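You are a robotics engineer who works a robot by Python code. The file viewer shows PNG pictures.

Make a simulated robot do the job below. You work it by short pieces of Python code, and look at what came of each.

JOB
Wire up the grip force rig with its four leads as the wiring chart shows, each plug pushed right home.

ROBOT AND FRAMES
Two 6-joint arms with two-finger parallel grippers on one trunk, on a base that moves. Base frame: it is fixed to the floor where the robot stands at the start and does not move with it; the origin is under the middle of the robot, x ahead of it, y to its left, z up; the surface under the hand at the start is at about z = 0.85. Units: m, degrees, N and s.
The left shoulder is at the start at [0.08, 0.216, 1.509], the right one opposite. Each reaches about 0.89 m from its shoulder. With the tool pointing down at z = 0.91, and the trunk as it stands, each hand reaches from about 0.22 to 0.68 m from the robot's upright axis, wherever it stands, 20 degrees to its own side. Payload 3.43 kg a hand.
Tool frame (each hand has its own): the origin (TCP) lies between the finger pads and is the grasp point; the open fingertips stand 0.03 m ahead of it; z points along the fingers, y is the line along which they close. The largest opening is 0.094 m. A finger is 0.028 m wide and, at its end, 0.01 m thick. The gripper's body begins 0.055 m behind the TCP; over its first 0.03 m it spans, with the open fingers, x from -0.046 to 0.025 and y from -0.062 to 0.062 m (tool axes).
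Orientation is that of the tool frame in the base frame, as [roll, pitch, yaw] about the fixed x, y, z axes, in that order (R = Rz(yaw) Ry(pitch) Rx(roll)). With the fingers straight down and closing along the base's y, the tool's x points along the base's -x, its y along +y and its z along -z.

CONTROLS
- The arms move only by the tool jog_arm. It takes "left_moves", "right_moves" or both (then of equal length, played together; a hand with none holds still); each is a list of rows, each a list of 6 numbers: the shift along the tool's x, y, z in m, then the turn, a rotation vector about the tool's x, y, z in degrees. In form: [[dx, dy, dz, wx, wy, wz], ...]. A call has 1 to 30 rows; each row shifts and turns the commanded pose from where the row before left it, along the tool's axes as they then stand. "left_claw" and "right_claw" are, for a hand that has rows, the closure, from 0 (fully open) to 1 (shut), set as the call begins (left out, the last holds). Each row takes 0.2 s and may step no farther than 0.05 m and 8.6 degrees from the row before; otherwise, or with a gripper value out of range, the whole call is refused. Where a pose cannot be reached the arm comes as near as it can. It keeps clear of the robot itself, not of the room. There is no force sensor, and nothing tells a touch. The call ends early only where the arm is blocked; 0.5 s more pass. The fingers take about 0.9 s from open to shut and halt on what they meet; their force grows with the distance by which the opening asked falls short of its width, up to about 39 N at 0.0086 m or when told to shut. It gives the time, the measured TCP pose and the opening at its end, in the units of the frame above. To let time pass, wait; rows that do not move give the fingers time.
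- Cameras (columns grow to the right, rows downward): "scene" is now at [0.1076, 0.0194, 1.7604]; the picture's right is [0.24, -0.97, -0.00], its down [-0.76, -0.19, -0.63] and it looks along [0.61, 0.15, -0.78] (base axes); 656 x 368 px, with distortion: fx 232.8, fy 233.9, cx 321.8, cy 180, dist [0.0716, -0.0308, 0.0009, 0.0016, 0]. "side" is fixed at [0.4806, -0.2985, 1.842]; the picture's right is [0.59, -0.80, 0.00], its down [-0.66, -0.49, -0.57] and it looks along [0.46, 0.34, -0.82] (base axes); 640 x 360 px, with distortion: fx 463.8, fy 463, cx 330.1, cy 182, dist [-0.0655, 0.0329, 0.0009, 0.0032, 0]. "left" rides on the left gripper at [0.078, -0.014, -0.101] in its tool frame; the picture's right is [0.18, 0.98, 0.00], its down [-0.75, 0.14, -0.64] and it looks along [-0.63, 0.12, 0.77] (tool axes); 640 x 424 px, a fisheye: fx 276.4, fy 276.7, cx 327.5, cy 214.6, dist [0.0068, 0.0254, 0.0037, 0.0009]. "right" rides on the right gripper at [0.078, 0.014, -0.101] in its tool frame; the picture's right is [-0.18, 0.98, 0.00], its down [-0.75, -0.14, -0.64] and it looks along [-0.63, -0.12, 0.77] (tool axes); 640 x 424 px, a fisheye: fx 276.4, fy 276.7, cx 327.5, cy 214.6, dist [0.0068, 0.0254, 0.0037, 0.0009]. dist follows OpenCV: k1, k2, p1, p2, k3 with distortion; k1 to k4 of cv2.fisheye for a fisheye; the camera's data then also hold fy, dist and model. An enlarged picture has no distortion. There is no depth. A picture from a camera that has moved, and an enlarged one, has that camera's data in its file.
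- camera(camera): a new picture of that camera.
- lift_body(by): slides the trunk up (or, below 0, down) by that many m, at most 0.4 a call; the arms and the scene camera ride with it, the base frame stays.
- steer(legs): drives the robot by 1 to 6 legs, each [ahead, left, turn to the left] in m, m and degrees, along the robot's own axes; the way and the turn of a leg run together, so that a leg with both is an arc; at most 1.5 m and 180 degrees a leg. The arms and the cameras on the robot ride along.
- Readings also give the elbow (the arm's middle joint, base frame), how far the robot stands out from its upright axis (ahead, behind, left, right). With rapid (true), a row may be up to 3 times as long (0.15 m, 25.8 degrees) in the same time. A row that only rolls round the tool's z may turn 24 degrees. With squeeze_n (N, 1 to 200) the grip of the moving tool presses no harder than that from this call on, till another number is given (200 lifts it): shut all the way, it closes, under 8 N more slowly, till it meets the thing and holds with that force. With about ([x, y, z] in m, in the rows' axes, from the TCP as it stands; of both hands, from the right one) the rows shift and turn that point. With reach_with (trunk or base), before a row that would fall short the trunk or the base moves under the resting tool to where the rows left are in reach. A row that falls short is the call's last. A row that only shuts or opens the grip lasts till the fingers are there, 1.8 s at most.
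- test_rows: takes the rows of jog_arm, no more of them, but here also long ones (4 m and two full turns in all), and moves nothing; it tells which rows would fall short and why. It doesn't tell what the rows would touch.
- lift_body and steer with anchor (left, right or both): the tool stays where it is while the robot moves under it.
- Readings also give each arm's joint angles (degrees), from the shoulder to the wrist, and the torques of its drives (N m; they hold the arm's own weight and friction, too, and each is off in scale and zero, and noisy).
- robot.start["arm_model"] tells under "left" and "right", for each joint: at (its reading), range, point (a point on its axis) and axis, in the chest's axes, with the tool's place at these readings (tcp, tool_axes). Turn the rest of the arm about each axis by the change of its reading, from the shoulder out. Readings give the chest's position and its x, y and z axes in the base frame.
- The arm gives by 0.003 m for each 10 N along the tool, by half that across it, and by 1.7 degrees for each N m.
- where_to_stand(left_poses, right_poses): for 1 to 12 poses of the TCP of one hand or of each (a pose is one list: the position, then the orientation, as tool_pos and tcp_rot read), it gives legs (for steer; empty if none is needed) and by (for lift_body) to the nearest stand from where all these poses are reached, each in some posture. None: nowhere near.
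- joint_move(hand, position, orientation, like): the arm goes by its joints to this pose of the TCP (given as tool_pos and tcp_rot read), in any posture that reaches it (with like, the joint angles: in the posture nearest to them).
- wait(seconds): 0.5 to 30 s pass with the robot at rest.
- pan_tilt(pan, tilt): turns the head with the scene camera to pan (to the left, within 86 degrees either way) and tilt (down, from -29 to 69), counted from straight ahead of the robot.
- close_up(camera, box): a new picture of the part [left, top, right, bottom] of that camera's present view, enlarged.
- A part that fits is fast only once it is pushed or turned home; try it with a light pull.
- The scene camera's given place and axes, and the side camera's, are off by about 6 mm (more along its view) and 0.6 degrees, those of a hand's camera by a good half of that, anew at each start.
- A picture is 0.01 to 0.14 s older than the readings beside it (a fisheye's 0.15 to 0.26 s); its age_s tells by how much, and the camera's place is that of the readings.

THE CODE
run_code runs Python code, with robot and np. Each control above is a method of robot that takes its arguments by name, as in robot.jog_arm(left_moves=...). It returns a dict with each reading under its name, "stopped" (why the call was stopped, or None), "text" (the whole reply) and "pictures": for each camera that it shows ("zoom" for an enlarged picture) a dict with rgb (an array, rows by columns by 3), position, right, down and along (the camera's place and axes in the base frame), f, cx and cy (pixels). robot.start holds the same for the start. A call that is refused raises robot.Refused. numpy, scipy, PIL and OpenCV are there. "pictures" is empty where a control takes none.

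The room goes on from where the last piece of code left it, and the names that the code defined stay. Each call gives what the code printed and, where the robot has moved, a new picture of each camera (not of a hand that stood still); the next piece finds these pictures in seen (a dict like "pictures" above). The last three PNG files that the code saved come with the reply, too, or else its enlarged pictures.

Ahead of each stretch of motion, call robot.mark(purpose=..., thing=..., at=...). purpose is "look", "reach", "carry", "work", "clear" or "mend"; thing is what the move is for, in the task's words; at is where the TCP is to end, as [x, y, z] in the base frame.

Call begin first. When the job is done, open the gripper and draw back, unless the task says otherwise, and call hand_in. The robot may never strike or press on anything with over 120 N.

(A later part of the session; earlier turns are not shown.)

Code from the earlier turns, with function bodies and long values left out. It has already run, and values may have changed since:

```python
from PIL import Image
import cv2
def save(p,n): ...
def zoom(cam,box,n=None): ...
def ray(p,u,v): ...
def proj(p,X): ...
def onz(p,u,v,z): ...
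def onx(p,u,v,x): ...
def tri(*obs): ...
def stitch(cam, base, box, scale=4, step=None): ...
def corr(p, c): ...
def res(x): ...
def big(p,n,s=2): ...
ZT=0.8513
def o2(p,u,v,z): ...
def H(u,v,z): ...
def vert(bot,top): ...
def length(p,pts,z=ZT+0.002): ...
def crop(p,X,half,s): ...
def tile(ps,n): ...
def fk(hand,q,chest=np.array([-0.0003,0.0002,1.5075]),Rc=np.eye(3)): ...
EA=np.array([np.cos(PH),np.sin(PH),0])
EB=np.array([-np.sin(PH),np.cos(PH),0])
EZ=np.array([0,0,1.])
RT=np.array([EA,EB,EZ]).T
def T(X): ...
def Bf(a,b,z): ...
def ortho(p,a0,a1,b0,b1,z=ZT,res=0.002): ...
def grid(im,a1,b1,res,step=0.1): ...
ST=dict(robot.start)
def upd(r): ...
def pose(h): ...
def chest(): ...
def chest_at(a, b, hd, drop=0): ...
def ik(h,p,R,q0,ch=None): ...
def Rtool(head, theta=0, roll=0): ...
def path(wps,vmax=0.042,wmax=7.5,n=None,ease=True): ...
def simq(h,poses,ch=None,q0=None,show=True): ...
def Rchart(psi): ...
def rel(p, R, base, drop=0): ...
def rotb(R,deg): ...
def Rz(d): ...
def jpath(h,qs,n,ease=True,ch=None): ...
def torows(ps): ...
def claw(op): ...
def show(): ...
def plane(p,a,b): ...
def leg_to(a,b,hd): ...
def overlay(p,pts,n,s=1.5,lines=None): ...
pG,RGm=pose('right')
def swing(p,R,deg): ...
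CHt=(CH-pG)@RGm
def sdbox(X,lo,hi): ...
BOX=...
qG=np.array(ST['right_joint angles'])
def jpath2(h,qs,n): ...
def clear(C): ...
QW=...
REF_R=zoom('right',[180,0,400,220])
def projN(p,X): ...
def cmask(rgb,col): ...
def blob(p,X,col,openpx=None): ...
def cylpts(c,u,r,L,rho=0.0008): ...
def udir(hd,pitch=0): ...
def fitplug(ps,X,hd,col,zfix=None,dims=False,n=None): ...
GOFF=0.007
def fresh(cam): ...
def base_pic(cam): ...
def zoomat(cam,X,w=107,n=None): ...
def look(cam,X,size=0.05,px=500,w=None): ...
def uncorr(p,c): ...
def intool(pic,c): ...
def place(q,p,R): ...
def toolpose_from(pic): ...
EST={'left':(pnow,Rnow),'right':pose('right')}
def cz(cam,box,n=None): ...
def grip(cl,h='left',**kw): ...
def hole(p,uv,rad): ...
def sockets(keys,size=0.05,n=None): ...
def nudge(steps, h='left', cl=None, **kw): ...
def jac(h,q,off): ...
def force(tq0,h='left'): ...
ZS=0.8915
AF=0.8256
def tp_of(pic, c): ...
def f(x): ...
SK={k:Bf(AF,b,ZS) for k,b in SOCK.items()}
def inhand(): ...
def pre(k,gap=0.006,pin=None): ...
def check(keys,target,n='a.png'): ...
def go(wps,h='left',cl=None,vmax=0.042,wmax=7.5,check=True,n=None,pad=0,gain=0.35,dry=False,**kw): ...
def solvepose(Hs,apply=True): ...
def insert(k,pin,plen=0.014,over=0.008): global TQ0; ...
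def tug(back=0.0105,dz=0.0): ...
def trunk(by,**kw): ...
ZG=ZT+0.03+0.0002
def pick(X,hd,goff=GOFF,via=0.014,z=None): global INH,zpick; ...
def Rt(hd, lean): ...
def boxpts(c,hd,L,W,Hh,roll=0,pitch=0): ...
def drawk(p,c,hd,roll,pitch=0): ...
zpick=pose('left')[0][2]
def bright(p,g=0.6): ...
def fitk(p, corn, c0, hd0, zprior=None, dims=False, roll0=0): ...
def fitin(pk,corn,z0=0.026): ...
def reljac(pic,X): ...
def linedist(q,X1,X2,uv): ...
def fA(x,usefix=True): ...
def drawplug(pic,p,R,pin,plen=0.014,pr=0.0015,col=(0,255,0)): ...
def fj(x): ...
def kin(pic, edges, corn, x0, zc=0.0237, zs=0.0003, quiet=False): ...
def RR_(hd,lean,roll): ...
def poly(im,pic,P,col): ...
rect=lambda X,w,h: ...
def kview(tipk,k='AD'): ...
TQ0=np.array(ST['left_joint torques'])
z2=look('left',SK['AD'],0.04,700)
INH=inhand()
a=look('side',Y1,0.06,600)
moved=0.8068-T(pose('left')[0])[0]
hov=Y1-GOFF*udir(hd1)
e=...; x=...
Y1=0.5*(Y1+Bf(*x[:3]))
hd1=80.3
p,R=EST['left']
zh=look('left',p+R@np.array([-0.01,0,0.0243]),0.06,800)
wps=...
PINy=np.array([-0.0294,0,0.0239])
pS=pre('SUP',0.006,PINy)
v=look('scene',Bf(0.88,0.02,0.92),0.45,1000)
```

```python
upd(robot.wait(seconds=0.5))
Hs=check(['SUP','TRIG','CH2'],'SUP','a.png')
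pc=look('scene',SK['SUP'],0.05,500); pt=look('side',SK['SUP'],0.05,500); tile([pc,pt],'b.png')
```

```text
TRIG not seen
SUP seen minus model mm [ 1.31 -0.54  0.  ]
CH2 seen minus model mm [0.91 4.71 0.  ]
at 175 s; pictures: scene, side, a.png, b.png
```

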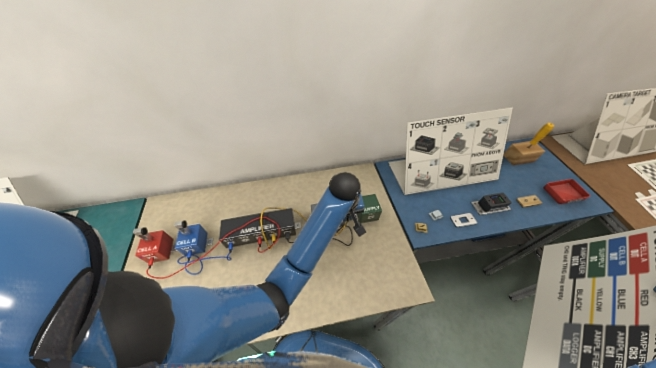

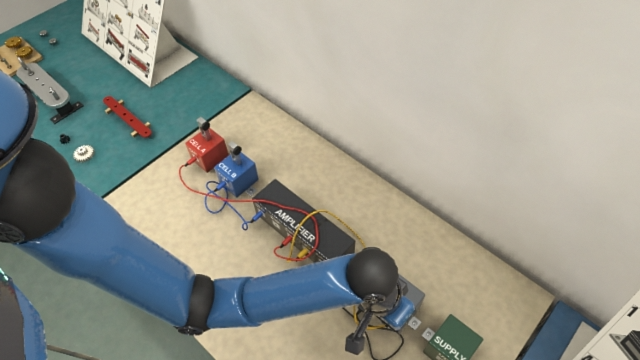

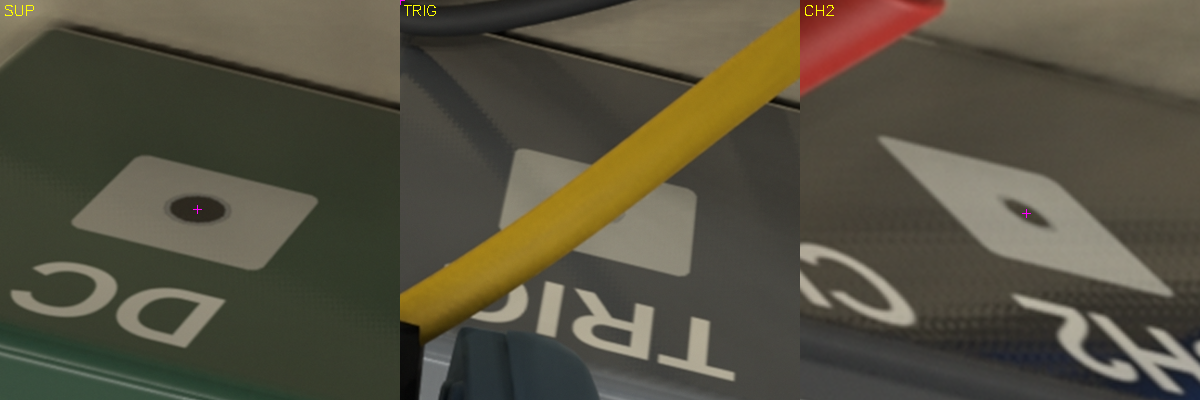

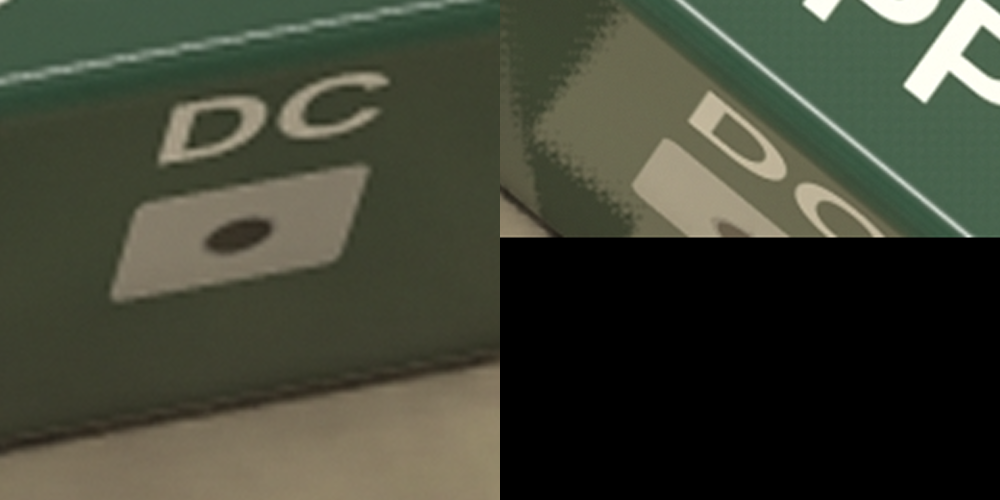

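```python
pt=look('left',SK['TRIG'],0.05,400); print('TRIG',T(onz(pt,202,212.5,ZS)-SK['TRIG'])*1000)
robot.mark(purpose='carry',thing='yellow plug to SUPPLY DC',at=list(pS))
go([(Bf(0.778,-0.215,0.985),RR_(0,4,-3)),(Bf(0.782,-0.251,0.935),RR_(0,1,0)),(pS,Rtool(0))],vmax=0.028,pad=3)
print(ST['left_joint torques'])
Hs=check(['TRIG'],'SUP','c.png')
v=zoom('left',[220,90,440,290]); big(v,'a.png',1.6)
a=look('scene',SK['SUP']-0.008*EA,0.05,700); c=look('side',Bf(0.88,-0.02,0.92),0.40,700); tile([a,c],'b.png')
```

```text
TRIG [1.6389 0.7077 0.    ]
left rows 8 max err 0.0000 min margin 6.3 end q [-31.  32.   0.  59.   0. -91.  56.] max dq [2. 3. 0. 9. 1. 4. 2.]
at [ 0.7918 -0.2539  0.9143] err mm [ 1.6  1.2 -1.1] [-0.    0.   -0.15] open 0.0101 chest z 1.4368 t 177.6
[1.27, 14.6, 0.74, 5.82, 0.28, -0.18, 0.21]
TRIG seen minus model mm [ 0.77 -0.51  0.  ]
at 178 s; pictures: scene, left, side, c.png, a.png, b.png
```

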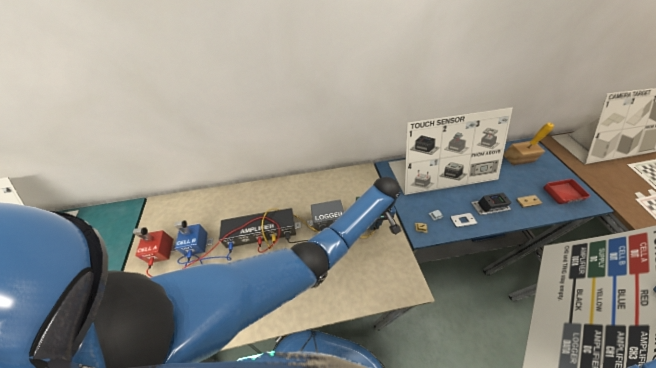

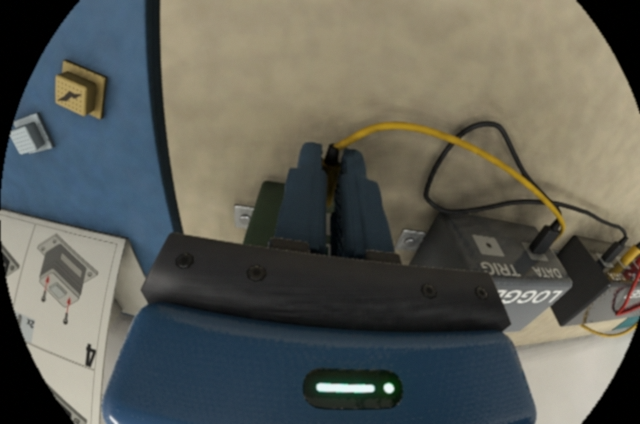

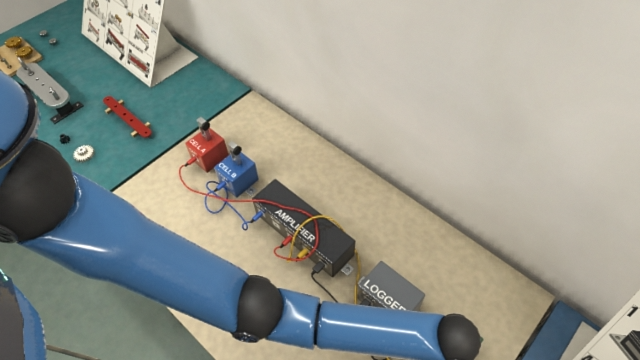

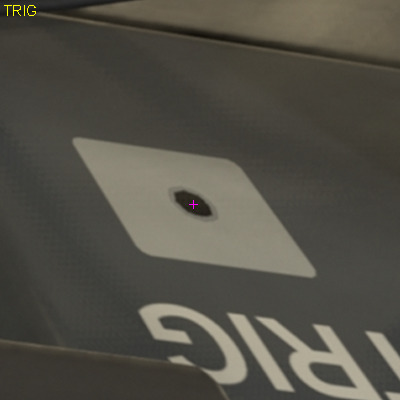

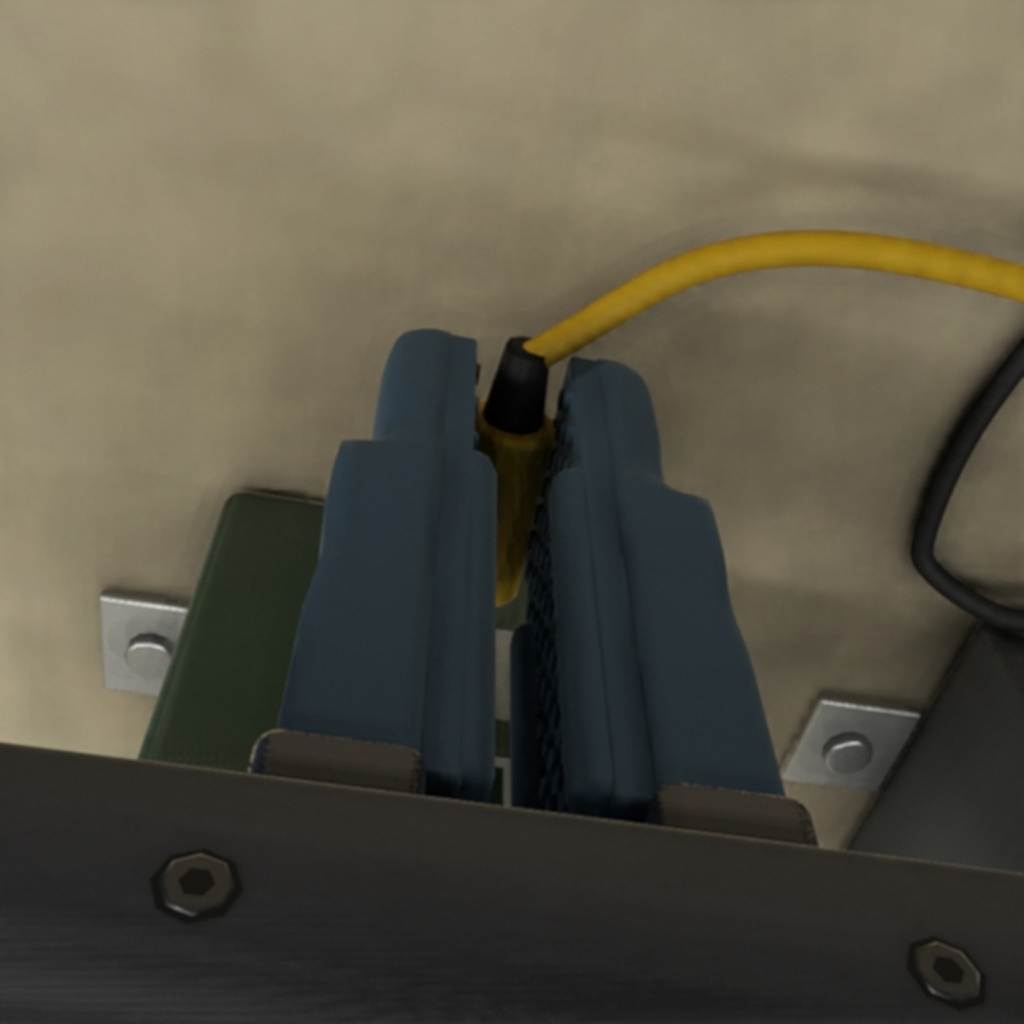

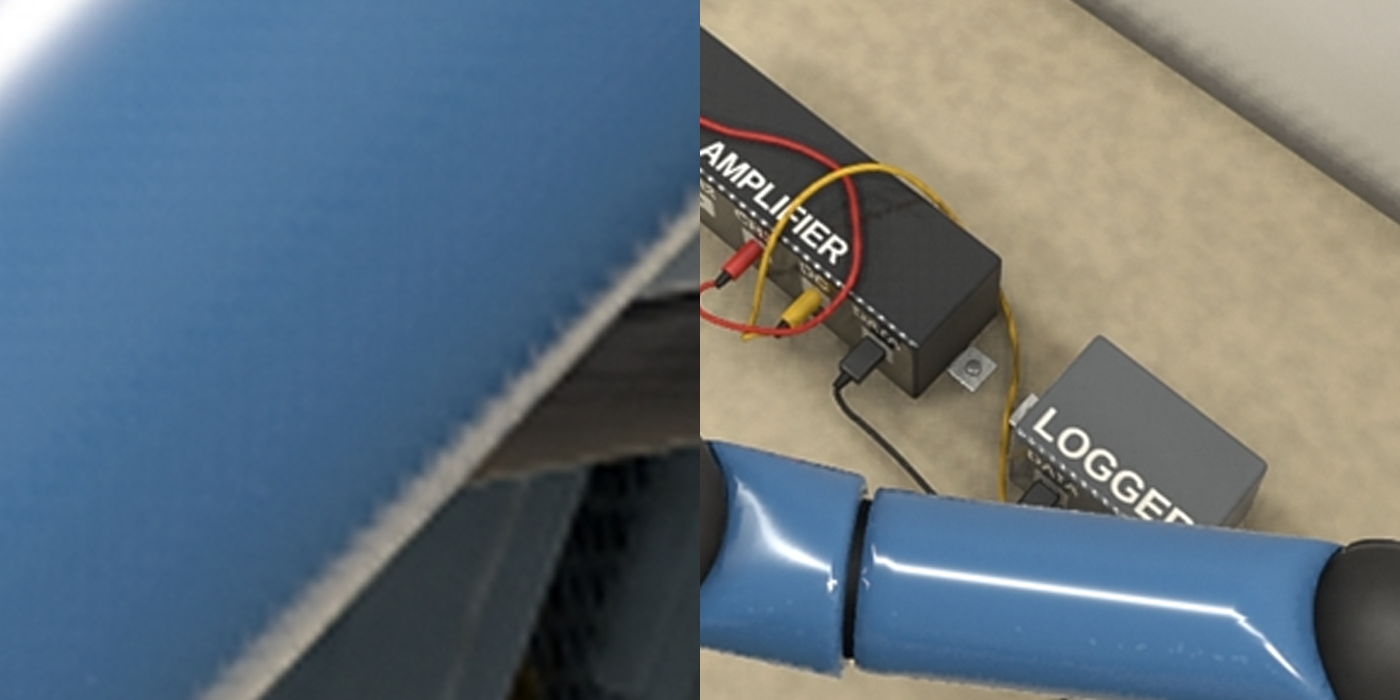

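```python
pm,Rm=pose('left'); EST['left']=(0.5*(EST['left'][0]+pm),EST['left'][1])
Hs=check(['TRIG'],'SUP'); solvepose(Hs)
p,R=EST['left']; print('tip to hole',T(SK['SUP']-(p+R@PINy))*1000)
zh=look('left',SK['SUP']-0.012*EB-0.01*EA,0.075,1100); zh=dict(zh,rgb=(255*(zh['rgb']/255.)**0.7).astype(np.uint8)); g=drawplug(zh,p,R,PINy,0.0095,0.00275); im=g['rgb']
poly(im,zh,rect(SK['SUP'],0.012,0.01),(0,255,255))
poly(im,zh,[SK['SUP']+0.0015*EA+db*EB+(z_-ZS)*EZ for db,z_ in((-0.035,ZT),(0.035,ZT),(0.035,0.9263),(-0.035,0.9263))],(255,0,255)); save(dict(rgb=im),'a.png')
print(T(onz(pc,238,236,ZS)))
```

```text
TRIG seen minus model mm [ 0.98 -0.54  0.  ]
pose corr mm [-0.74  0.53 -0.04] [0.   0.01 0.06] res [ 0.2 -0.2]
tip to hole [ 5.66   -1.314   0.7886]
[ 0.8273 -0.2544  0.8915]
at 178 s; pictures: a.png
```

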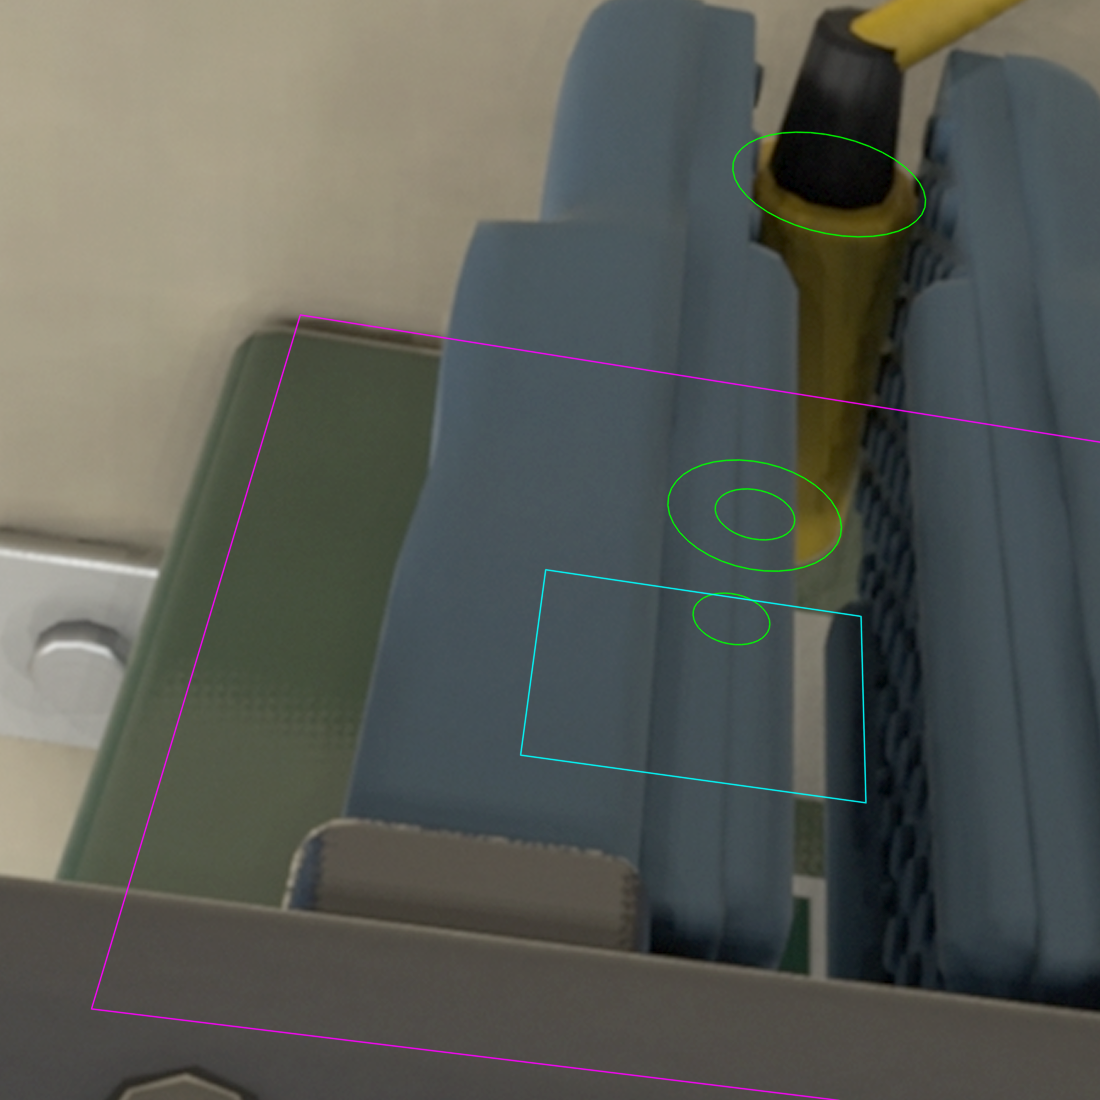

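```python
def onface(pic,u,v,a_=AF):
    o,d=ray(pic,u,v); return o+d*(a_-o@EA)/(d@EA)
zz=look('left',SK['SUP']+0.009*EB+0.017*EZ,0.02,600); tile([dict(rgb=cv2.resize(pc['rgb'],(1000,1000),interpolation=cv2.INTER_CUBIC)),zz],'a.png')
dD=T(onface(pc,157.5,166,0.8262)-onface(pc,238,236,0.8262)); print('D corner rel hole',dD*1000)
print('seen from the hand',T(onface(zh,826,878)-SK['SUP'])*1000)
print([ (T(onface(pc,*uv,0.8262)-onface(pc,238,236,0.8262))*1000).round(1) for uv in ((133,203),(371,163),(341,262),(108,304))])
```

```text
D corner rel hole [ 0.     11.0064 17.7159]
seen from the hand [-0.      9.1688 17.6822]
[array([ 0. , 12.5, 10.9]), array([  0. , -11.9,  10.4]), array([  0. , -12.3,  -9.6]), array([ 0. , 12. , -9.6])]
at 178 s; pictures: a.png
```

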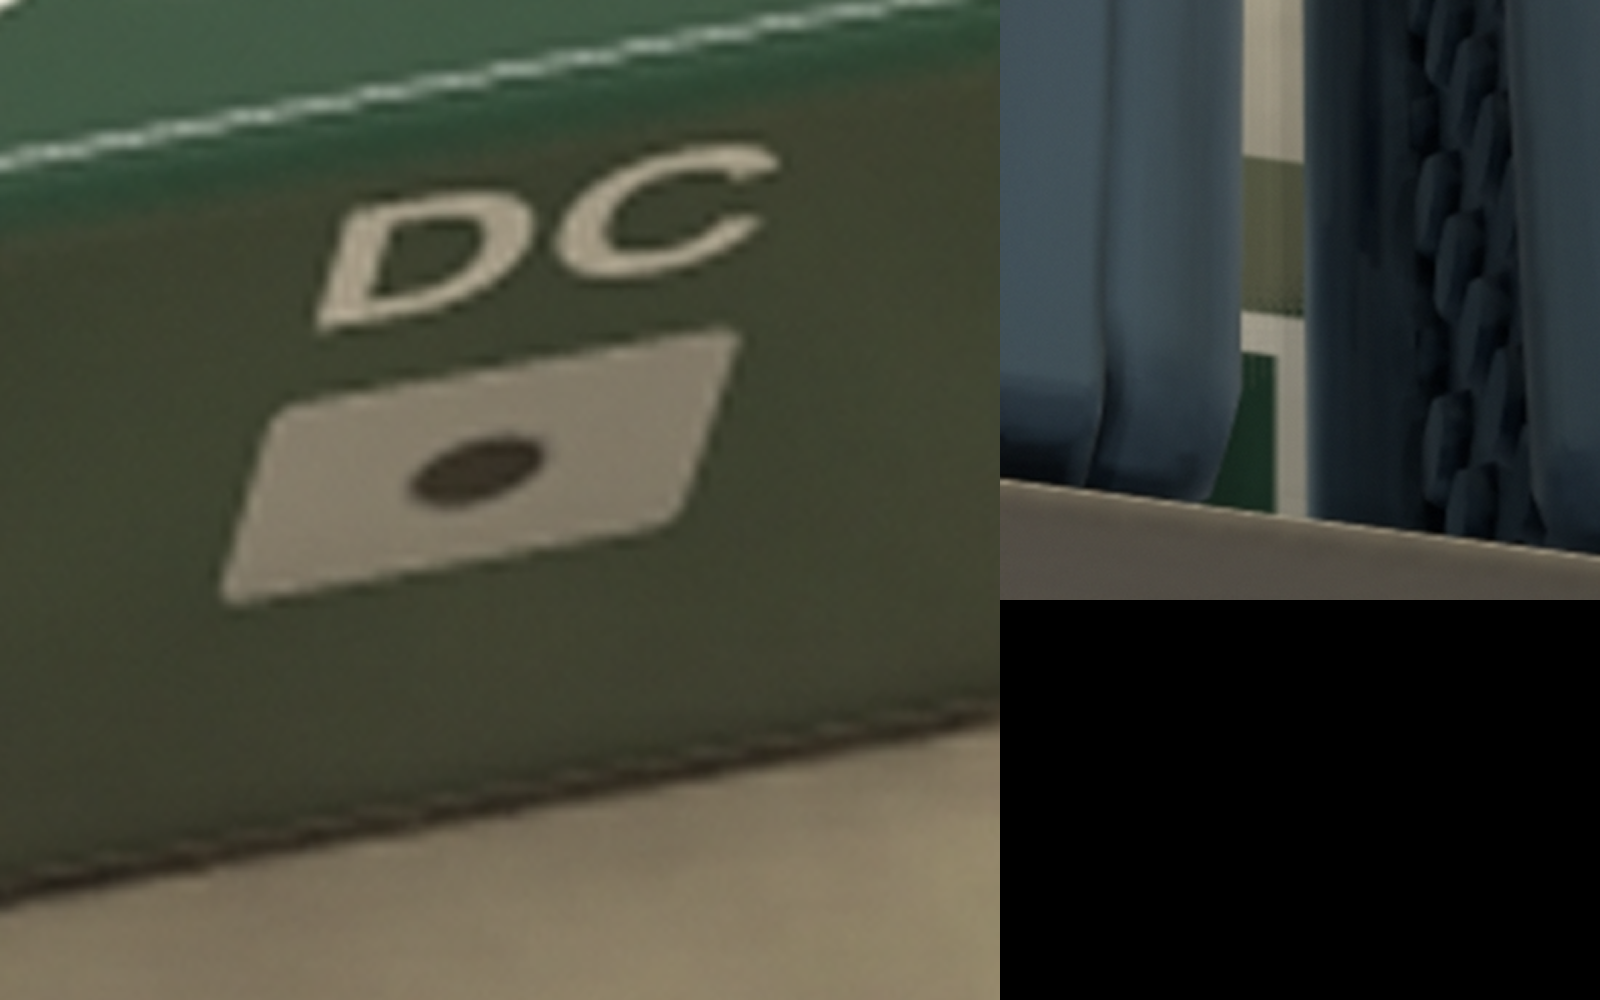

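```python
dD=T(onface(pc,(366+0.5)/2-0.5,(300+0.5)/2-0.5,0.8262)-onface(pc,238,235.7,0.8262)); print('D inner corner rel hole',dD*1000)
print('seen from the hand',T(onface(zz,277,356)-SK['SUP'])*1000)
Image.fromarray(cv2.resize(pc['rgb'][80:190,140:290],None,fx=7,fy=7,interpolation=cv2.INTER_CUBIC)).save('a.png')
```

```text
D inner corner rel hole [ 0.      8.8133 20.0687]
seen from the hand [-0.      8.2099 19.69  ]
at 178 s; pictures: a.png
```

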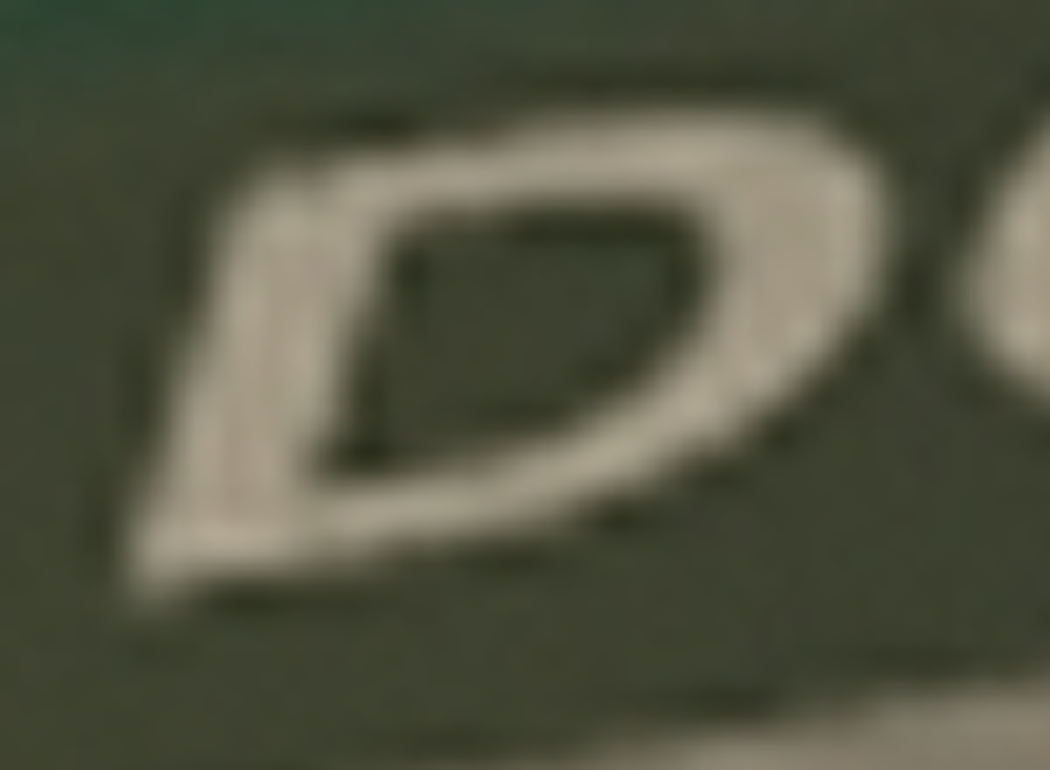

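```python
robot.mark(purpose='work',thing='yellow plug into SUPPLY DC',at=list(pre('SUP',-0.0095,PINy)))
insert('SUP',PINy+np.array([0,0.00035,0]),plen=0.0095,over=0.0085)
upd(robot.wait(seconds=0.5))
old=INH; INH=inhand(); tile([old,dict(rgb=(255*(INH['rgb']/255.)**0.7).astype(np.uint8))],'a.png')
```

```text
tip to hole mm [ 5.66 -1.66  0.79]
at [ 0.8079 -0.2563  0.9134] err mm [-6.3 -0.9 -2. ] [ 0.2   0.79 -0.15] open 0.0101 tq [7.28, 19.0, 0.57, 8.2, -2.86, 2.25, 0.15] t 179.3
force (array([16.6, -1. , -1.9]), array([-1.04, -0.32,  0.11, -0.23,  0.  , -0.04]))
body front to face mm (reading) -1.9
at 180 s; pictures: scene, left, side, a.png
```

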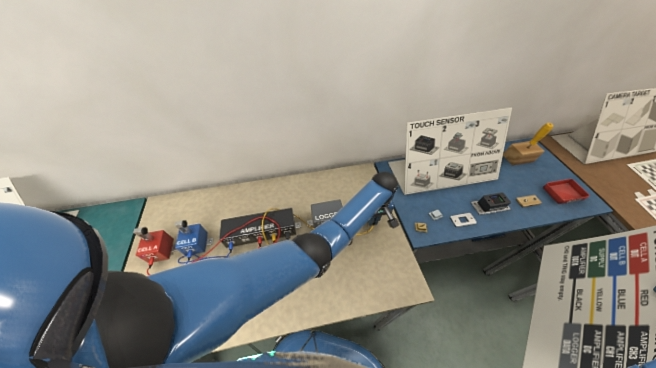

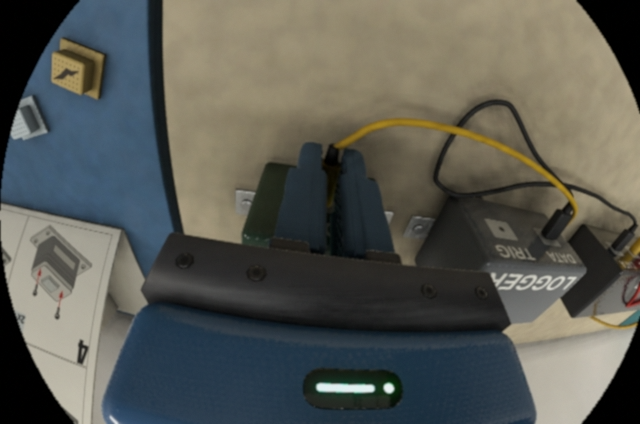

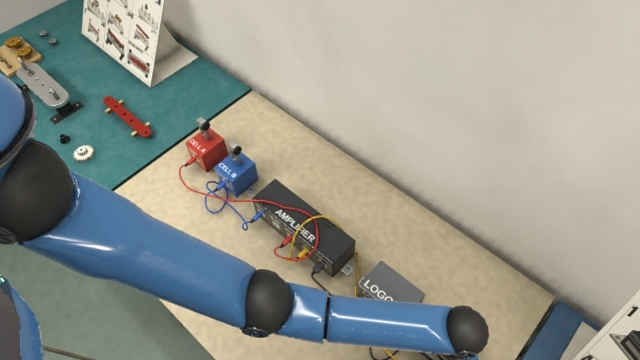

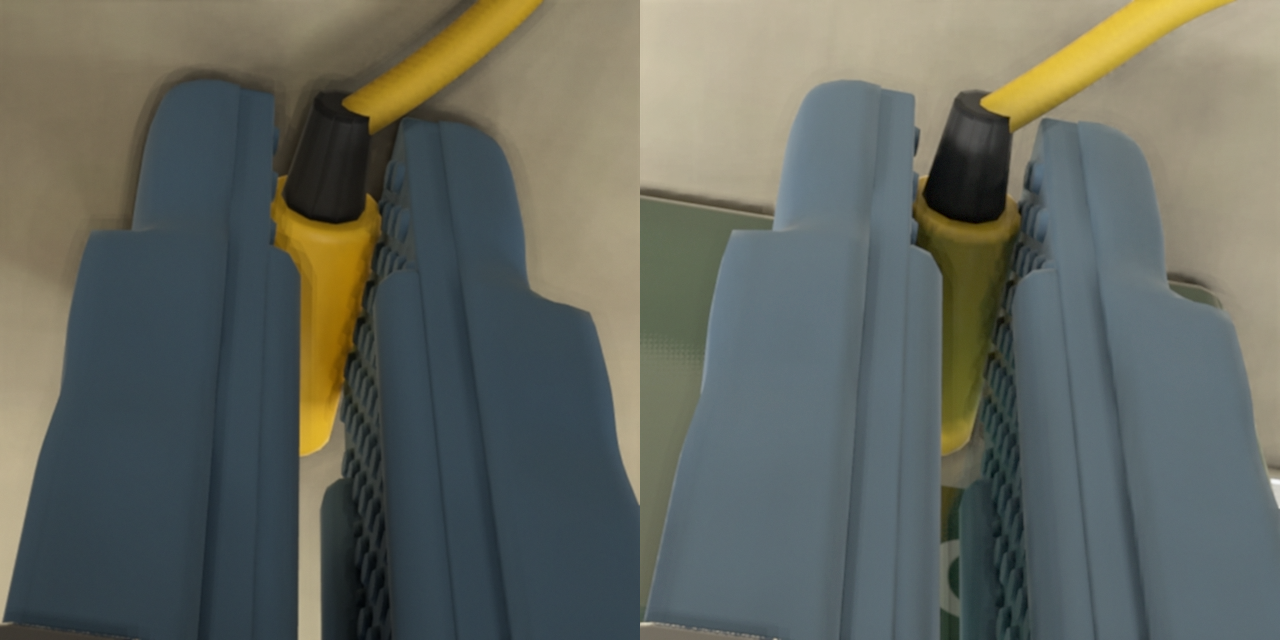

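```python
tug(0.011)
print(BOX); print(np.array(CHt).round(3)); print(T(pG),(RT.T@RGm).round(3),qG); print(QW)
z=zoom('right',[180,0,400,220]); tile([REF_R,z],'a.png')
print(robot.start['chest position'], ST['chest position'])
```

```text
at [ 0.8075 -0.2564  0.9131] err mm [ 4.3 -0.9 -2.3] [-0.   -0.11  0.05] open 0.0101 tq [-3.71, 15.72, 0.5, 6.07, 2.14, -0.71, 0.27] t 180.7
force (array([-8.4, -2.9,  3.9]), array([-0.21,  0.35, -0.34, -0.04,  0.01,  0.12])) moved back mm 0.4
{'table': ([0.527, -0.368, 0.8], [1.124, 0.627, 0.8513]), 'amp': ([0.828, 0.037, 0.8513], [0.904, 0.293, 0.925]), 'log': ([0.828, -0.152, 0.8513], [0.904, -0.036, 0.925]), 'sup': ([0.828, -0.292, 0.8513], [0.904, -0.216, 0.925]), 'cB': ([0.828, 0.366, 0.8513], [0.904, 0.434, 0.925]), 'cA': ([0.828, 0.485, 0.8513], [0.904, 0.553, 0.925]), 'pB': ([0.86, 0.385, 0.8513], [0.89, 0.415, 1.0]), 'pA': ([0.86, 0.504, 0.8513], [0.89, 0.534, 1.0]), 'blue': ([0.69, -1.2, 0.8], [1.124, -0.375, 0.86]), 'sens': ([0.74, -1.2, 0.8], [0.86, -0.55, 0.92]), 'wall': ([1.13, -2, 0], [2, 2, 3])}
[[ 0.173  0.002 -0.125]
 [ 0.345  0.     0.123]
 [ 0.319 -0.083  0.084]
 [ 0.292 -0.166  0.045]
 [ 0.138  0.002 -0.101]
 [ 0.311  0.     0.147]
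 [ 0.284 -0.083  0.108]
 [ 0.257 -0.166  0.069]
 [ 0.104  0.002 -0.077]
 [ 0.277 -0.     0.171]
 [ 0.25  -0.083  0.132]
 [ 0.223 -0.166  0.093]
 [ 0.069  0.002 -0.053]
 [ 0.242 -0.     0.195]
 [ 0.215 -0.083  0.156]
 [ 0.189 -0.166  0.117]
 [ 0.035  0.001 -0.029]
 [ 0.208 -0.     0.219]
 [ 0.181 -0.083  0.18 ]
 [ 0.154 -0.166  0.141]
 [ 0.001  0.001 -0.005]
 [ 0.173 -0.     0.243]
 [ 0.147 -0.083  0.204]
 [ 0.12  -0.166  0.165]
 [-0.034  0.001  0.019]
 [ 0.139 -0.     0.267]
 [ 0.112 -0.083  0.228]
 [ 0.085 -0.166  0.189]
 [-0.068  0.001  0.043]
 [ 0.105 -0.001  0.291]
 [ 0.078 -0.083  0.252]
 [ 0.051 -0.166  0.213]
 [-0.103  0.001  0.067]
 [ 0.07  -0.001  0.315]
 [ 0.043 -0.083  0.276]
 [ 0.017 -0.166  0.237]
 [-0.137  0.001  0.091]
 [ 0.036 -0.001  0.339]
 [ 0.009 -0.084  0.3  ]
 [-0.018 -0.166  0.261]
 [-0.171  0.001  0.115]
 [ 0.001 -0.001  0.363]
 [-0.025 -0.084  0.324]
 [-0.052 -0.167  0.285]]
[0.726  0.1355 1.1107] [[-0.282 -0.869 -0.407]
 [-0.82  -0.002  0.572]
 [-0.498  0.495 -0.712]] [ -48.1   33.7    0.    69.4   46.  -107.6  -44.6]
[array([ -48.1,   33.7,    0. ,   69.4,   46. , -107.6,  -44.6]), [-48.5, 29, 0, 91, 46, -112, -37], [-36, 29, 0, 99, 46, -112, -27], [-12, 24, 0, 108, 47, -112, -19], [12, 21, 0, 113, 48, -112, -16], [40, 25, 0, 107, 45, -111, -17], [68, 30, 0, 98, 41, -109, -18]]
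[-0.0003, 0.0002, 1.5075] [0.3247, -0.0021, 1.4379]
at 181 s; pictures: scene, right, side, a.png
```

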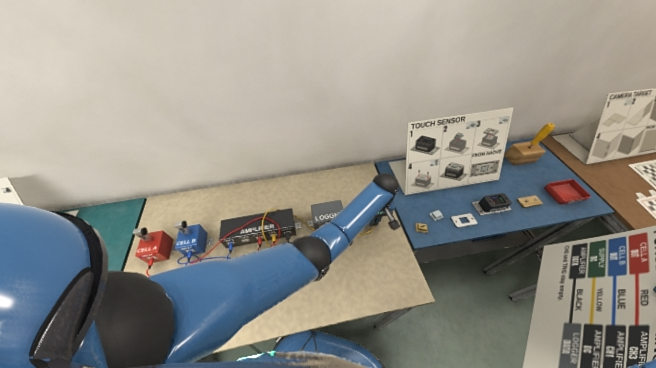

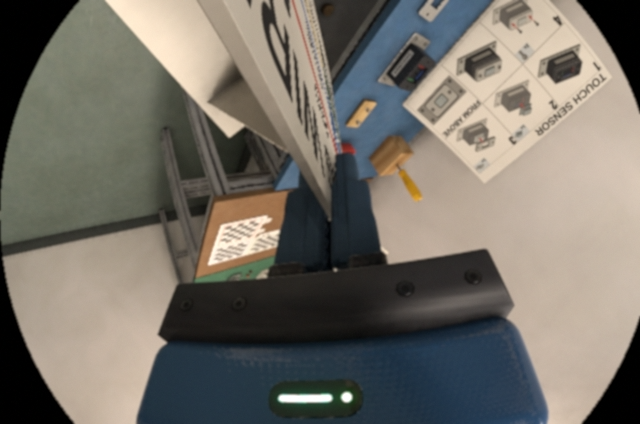

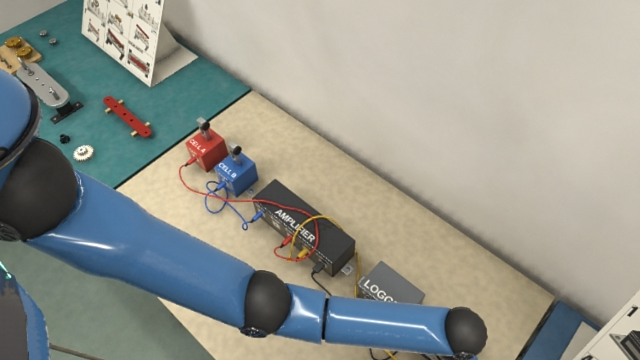

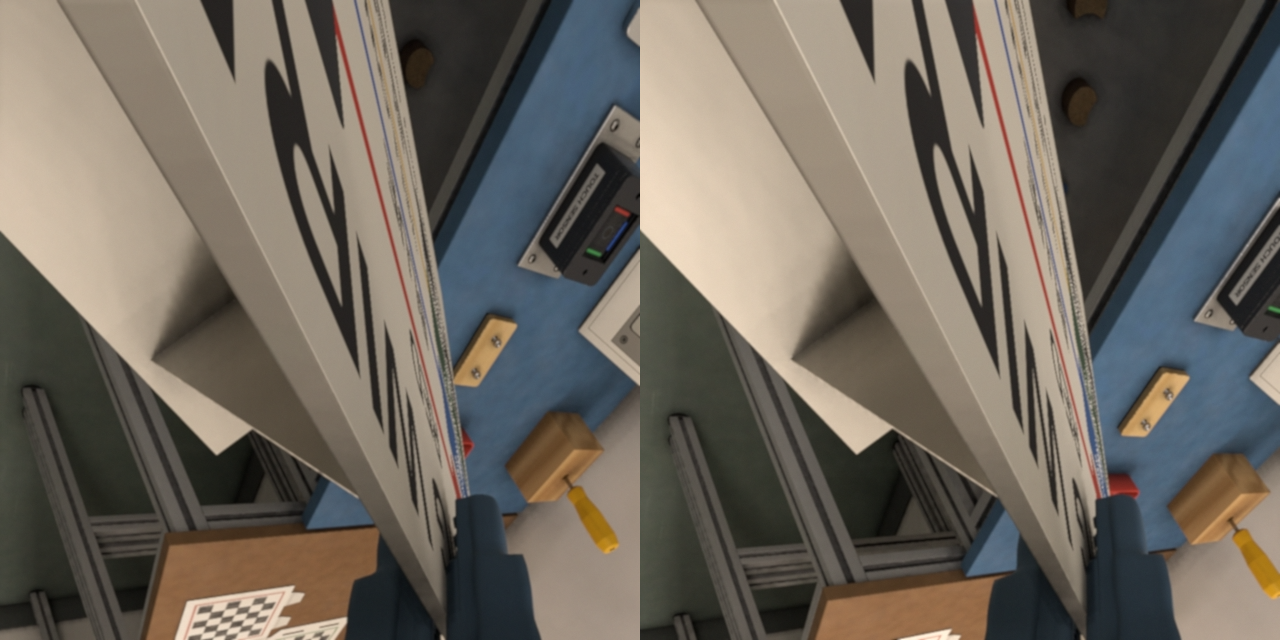

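```python
p,R=EST['left']
robot.mark(purpose='clear',thing='yellow plug in SUPPLY DC',at=list(p+0.07*EZ))
grip(claw(0.028))
trunk(0.07)
wps=[(Bf(0.80,-0.19,1.04),Rt(0,2)),(Bf(0.815,0.03,1.06),Rt(5,6)),(Bf(0.81,0.25,1.06),Rt(15,6)),(Bf(0.745,0.43,1.06),Rt(30,4)),(Bf(0.62,0.53,1.05),Rt(45,0))]
ps_=go(wps,dry=True,vmax=0.046)
z=look('left',SK['SUP'],0.07,700); save(z,'a.png')
```

```text
open 0.0285 at [ 0.8039 -0.2565  0.9164] t 182.0
left err mm [ 0.4 -1.6 -0.3]
right err mm [-0.1  0.9 -0.4]
chest z 1.4372 1.5054 t 183.4
left rows 22 max err 0.0000 min margin -1.6 end q [  93.    4.    0.  112.    0. -116.  -23.] max dq [ 8.  5.  0. 11.  1.  7.  6.]
Traceback (most recent call last):
  File "code139", line 6, in <module>
    ps_=go(wps,dry=True,vmax=0.046)
  File "code54", line 8, in go
    if max(x[1] for x in o)>2e-3 or min(x[2] for x in o[1:])<0.3 or 'every row' not in tx: raise RuntimeError('path not feasible '+tx+str([(i,round(x[1],4),round(x[2],1),np.round(x[0]).tolist()) for i,x in enumerate(o) if x[1]>2e-3 or x[2]<0.3][:6]))
                                                                                           ^^^^^^^^^^^^^^^^^^^^^^^^^^^^^^^^^^^^^^^^^^^^^^^^^^^^^^^^^^^^^^^^^^^^^^^^^^^^^^^^^^^^^^^^^^^^^^^^^^^^^^^^^^^^^^^^^^^^^^^^^^^^^^^^^^^^^^^^^^^^^^^^^^^^^^^^^^^^^^^
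RuntimeError: path not feasible left hand would fall short: row 19 (row 19: joint 5 at its end (1 is at the shoulder); short by 0.031 m and 3.0 degrees; no clear posture reaches the last pose from here; it does with the base -0.1 m ahead and 0.0 to the left; it does with the tool turned by [12.0, 10.0, 0.0] degrees about the base axes; with reach_with the robot looks for a place from which the rows are in reach)[(16, 0.0, -0.1, [59.0, -1.0, 0.0, 119.0, 3.0, -115.0, -8.0]), (17, 0.0, -0.6, [66.0, 1.0, 0.0, 118.0, 3.0, -116.0, -12.0]), (18, 0.0, -1.2, [73.0, 2.0, 0.0, 116.0, 3.0, -116.0, -14.0]), (19, 0.0, -1.5, [79.0, 3.0, 0.0, 115.0, 2.0, -117.0, -17.0]), (20, 0.0, -1.6, [86.0, 4.0, 0.0, 113.0, 1.0, -117.0, -20.0]), (21, 0.0, -1.5, [91.0, 4.0, 0.0, 113.0, 0.0, -116.0, -22.0])]
at 183 s; pictures: scene, right, left, side
```

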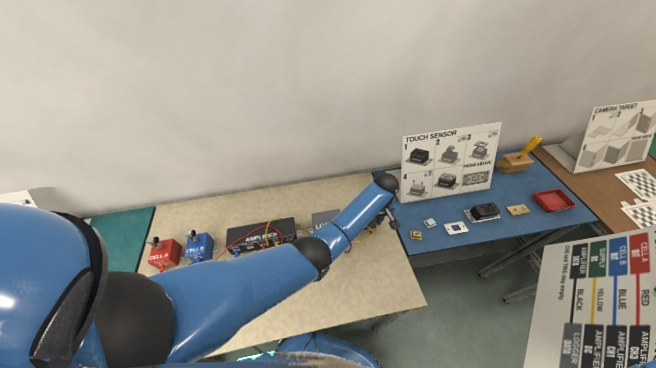

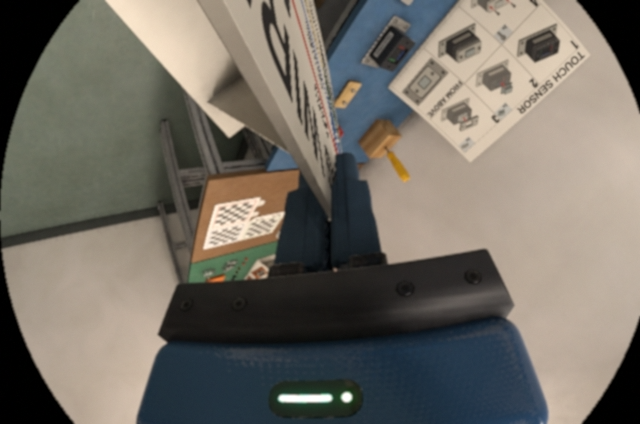

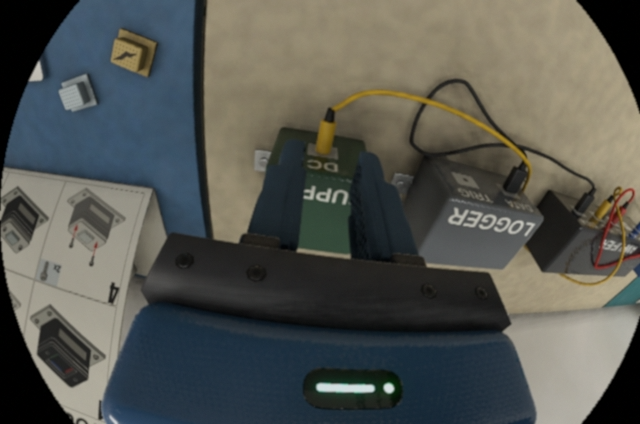

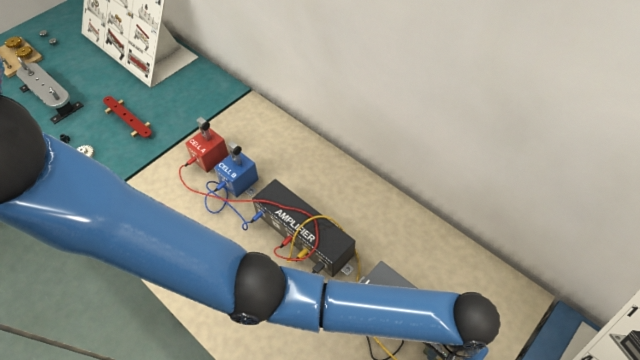

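```python
upd(robot.wait(seconds=0.5))
gam=lambda p:dict(p,rgb=(255*(p['rgb']/255.)**0.7).astype(np.uint8))
tile([gam(look('left',SK['SUP']-0.008*EA,0.06,700)),gam(look('left',SK['LD']-0.008*EA,0.06,700))],'a.png')
wps=[(Bf(0.80,-0.19,1.025),Rt(0,2)),(Bf(0.815,0.03,1.035),Rt(5,5)),(Bf(0.805,0.25,1.035),Rt(15,4)),(Bf(0.74,0.43,1.03),Rt(30,2)),(Bf(0.62,0.53,1.025),Rt(45,0))]
ps_=go(wps,dry=True,vmax=0.046)
o=simq('left',ps_); c,Rc=chest(); print([T(x_).round(3) for x_ in fk('left',o[-1][0],c,Rc)[0]] if True else '')
```

```text
left rows 21 max err 0.0000 min margin 3.0 end q [  93.    3.    0.  109.   -0. -112.  -23.] max dq [ 8.  6.  0. 12.  1.  6.  6.]
left rows 21 max err 0.0000 min margin 3.0 end q [  93.    3.    0.  109.   -0. -112.  -23.] max dq [ 8.  6.  0. 12.  1.  6.  6.]
[array([0.484, 0.191, 1.608]), array([0.484, 0.191, 1.506]), array([0.486, 0.197, 1.397]), array([0.505, 0.244, 1.146]), array([0.545, 0.344, 1.149]), array([0.62, 0.53, 1.23]), array([0.62, 0.53, 1.16])]
at 184 s; pictures: scene, side, a.png
```

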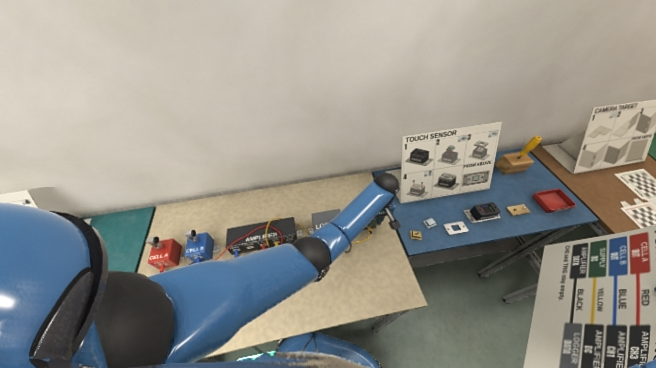

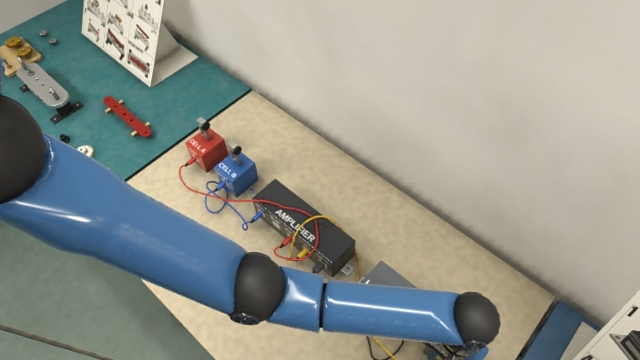

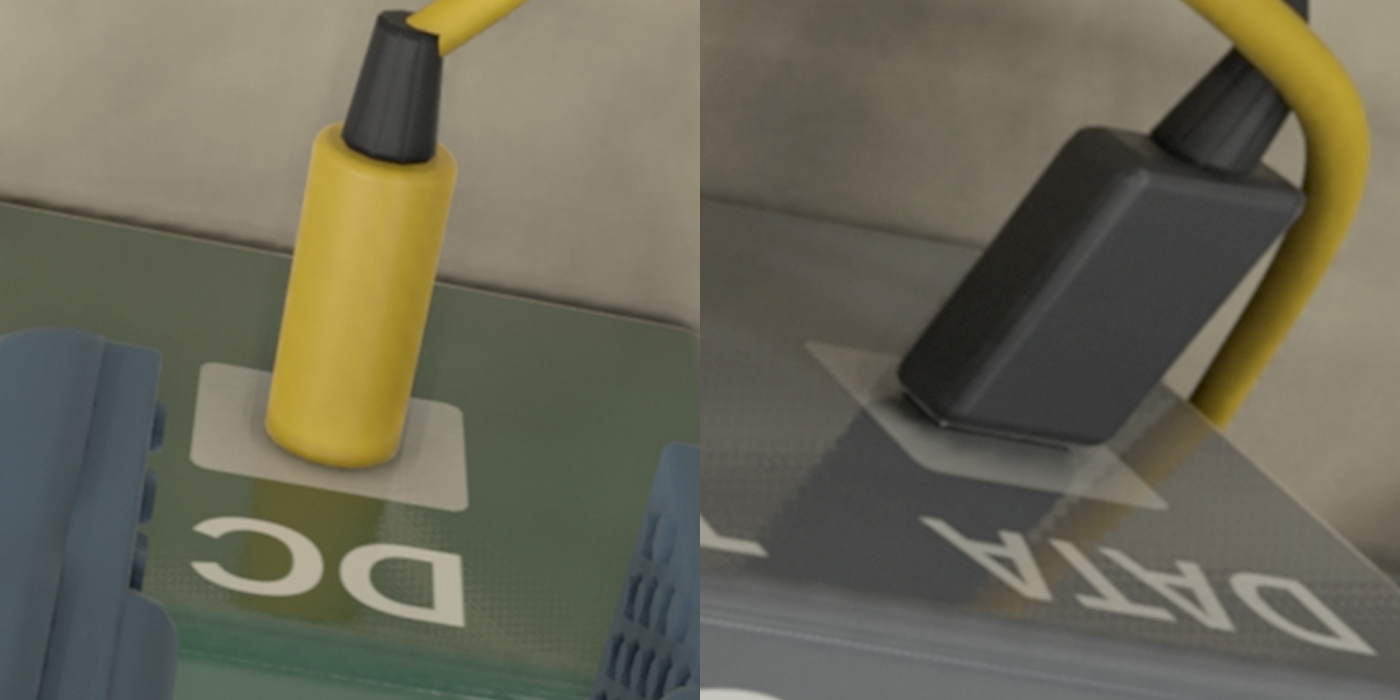

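```python
zl=gam(look('left',SK['LD']-0.012*EA,0.05,1000)); save(zl,'a.png')
za=gam(look('left',SK['AD']-0.012*EA,0.05,1000)); save(za,'b.png')
save(gam(z2),'c.png')
```

```text
at 184 s; pictures: a.png, b.png, c.png
```

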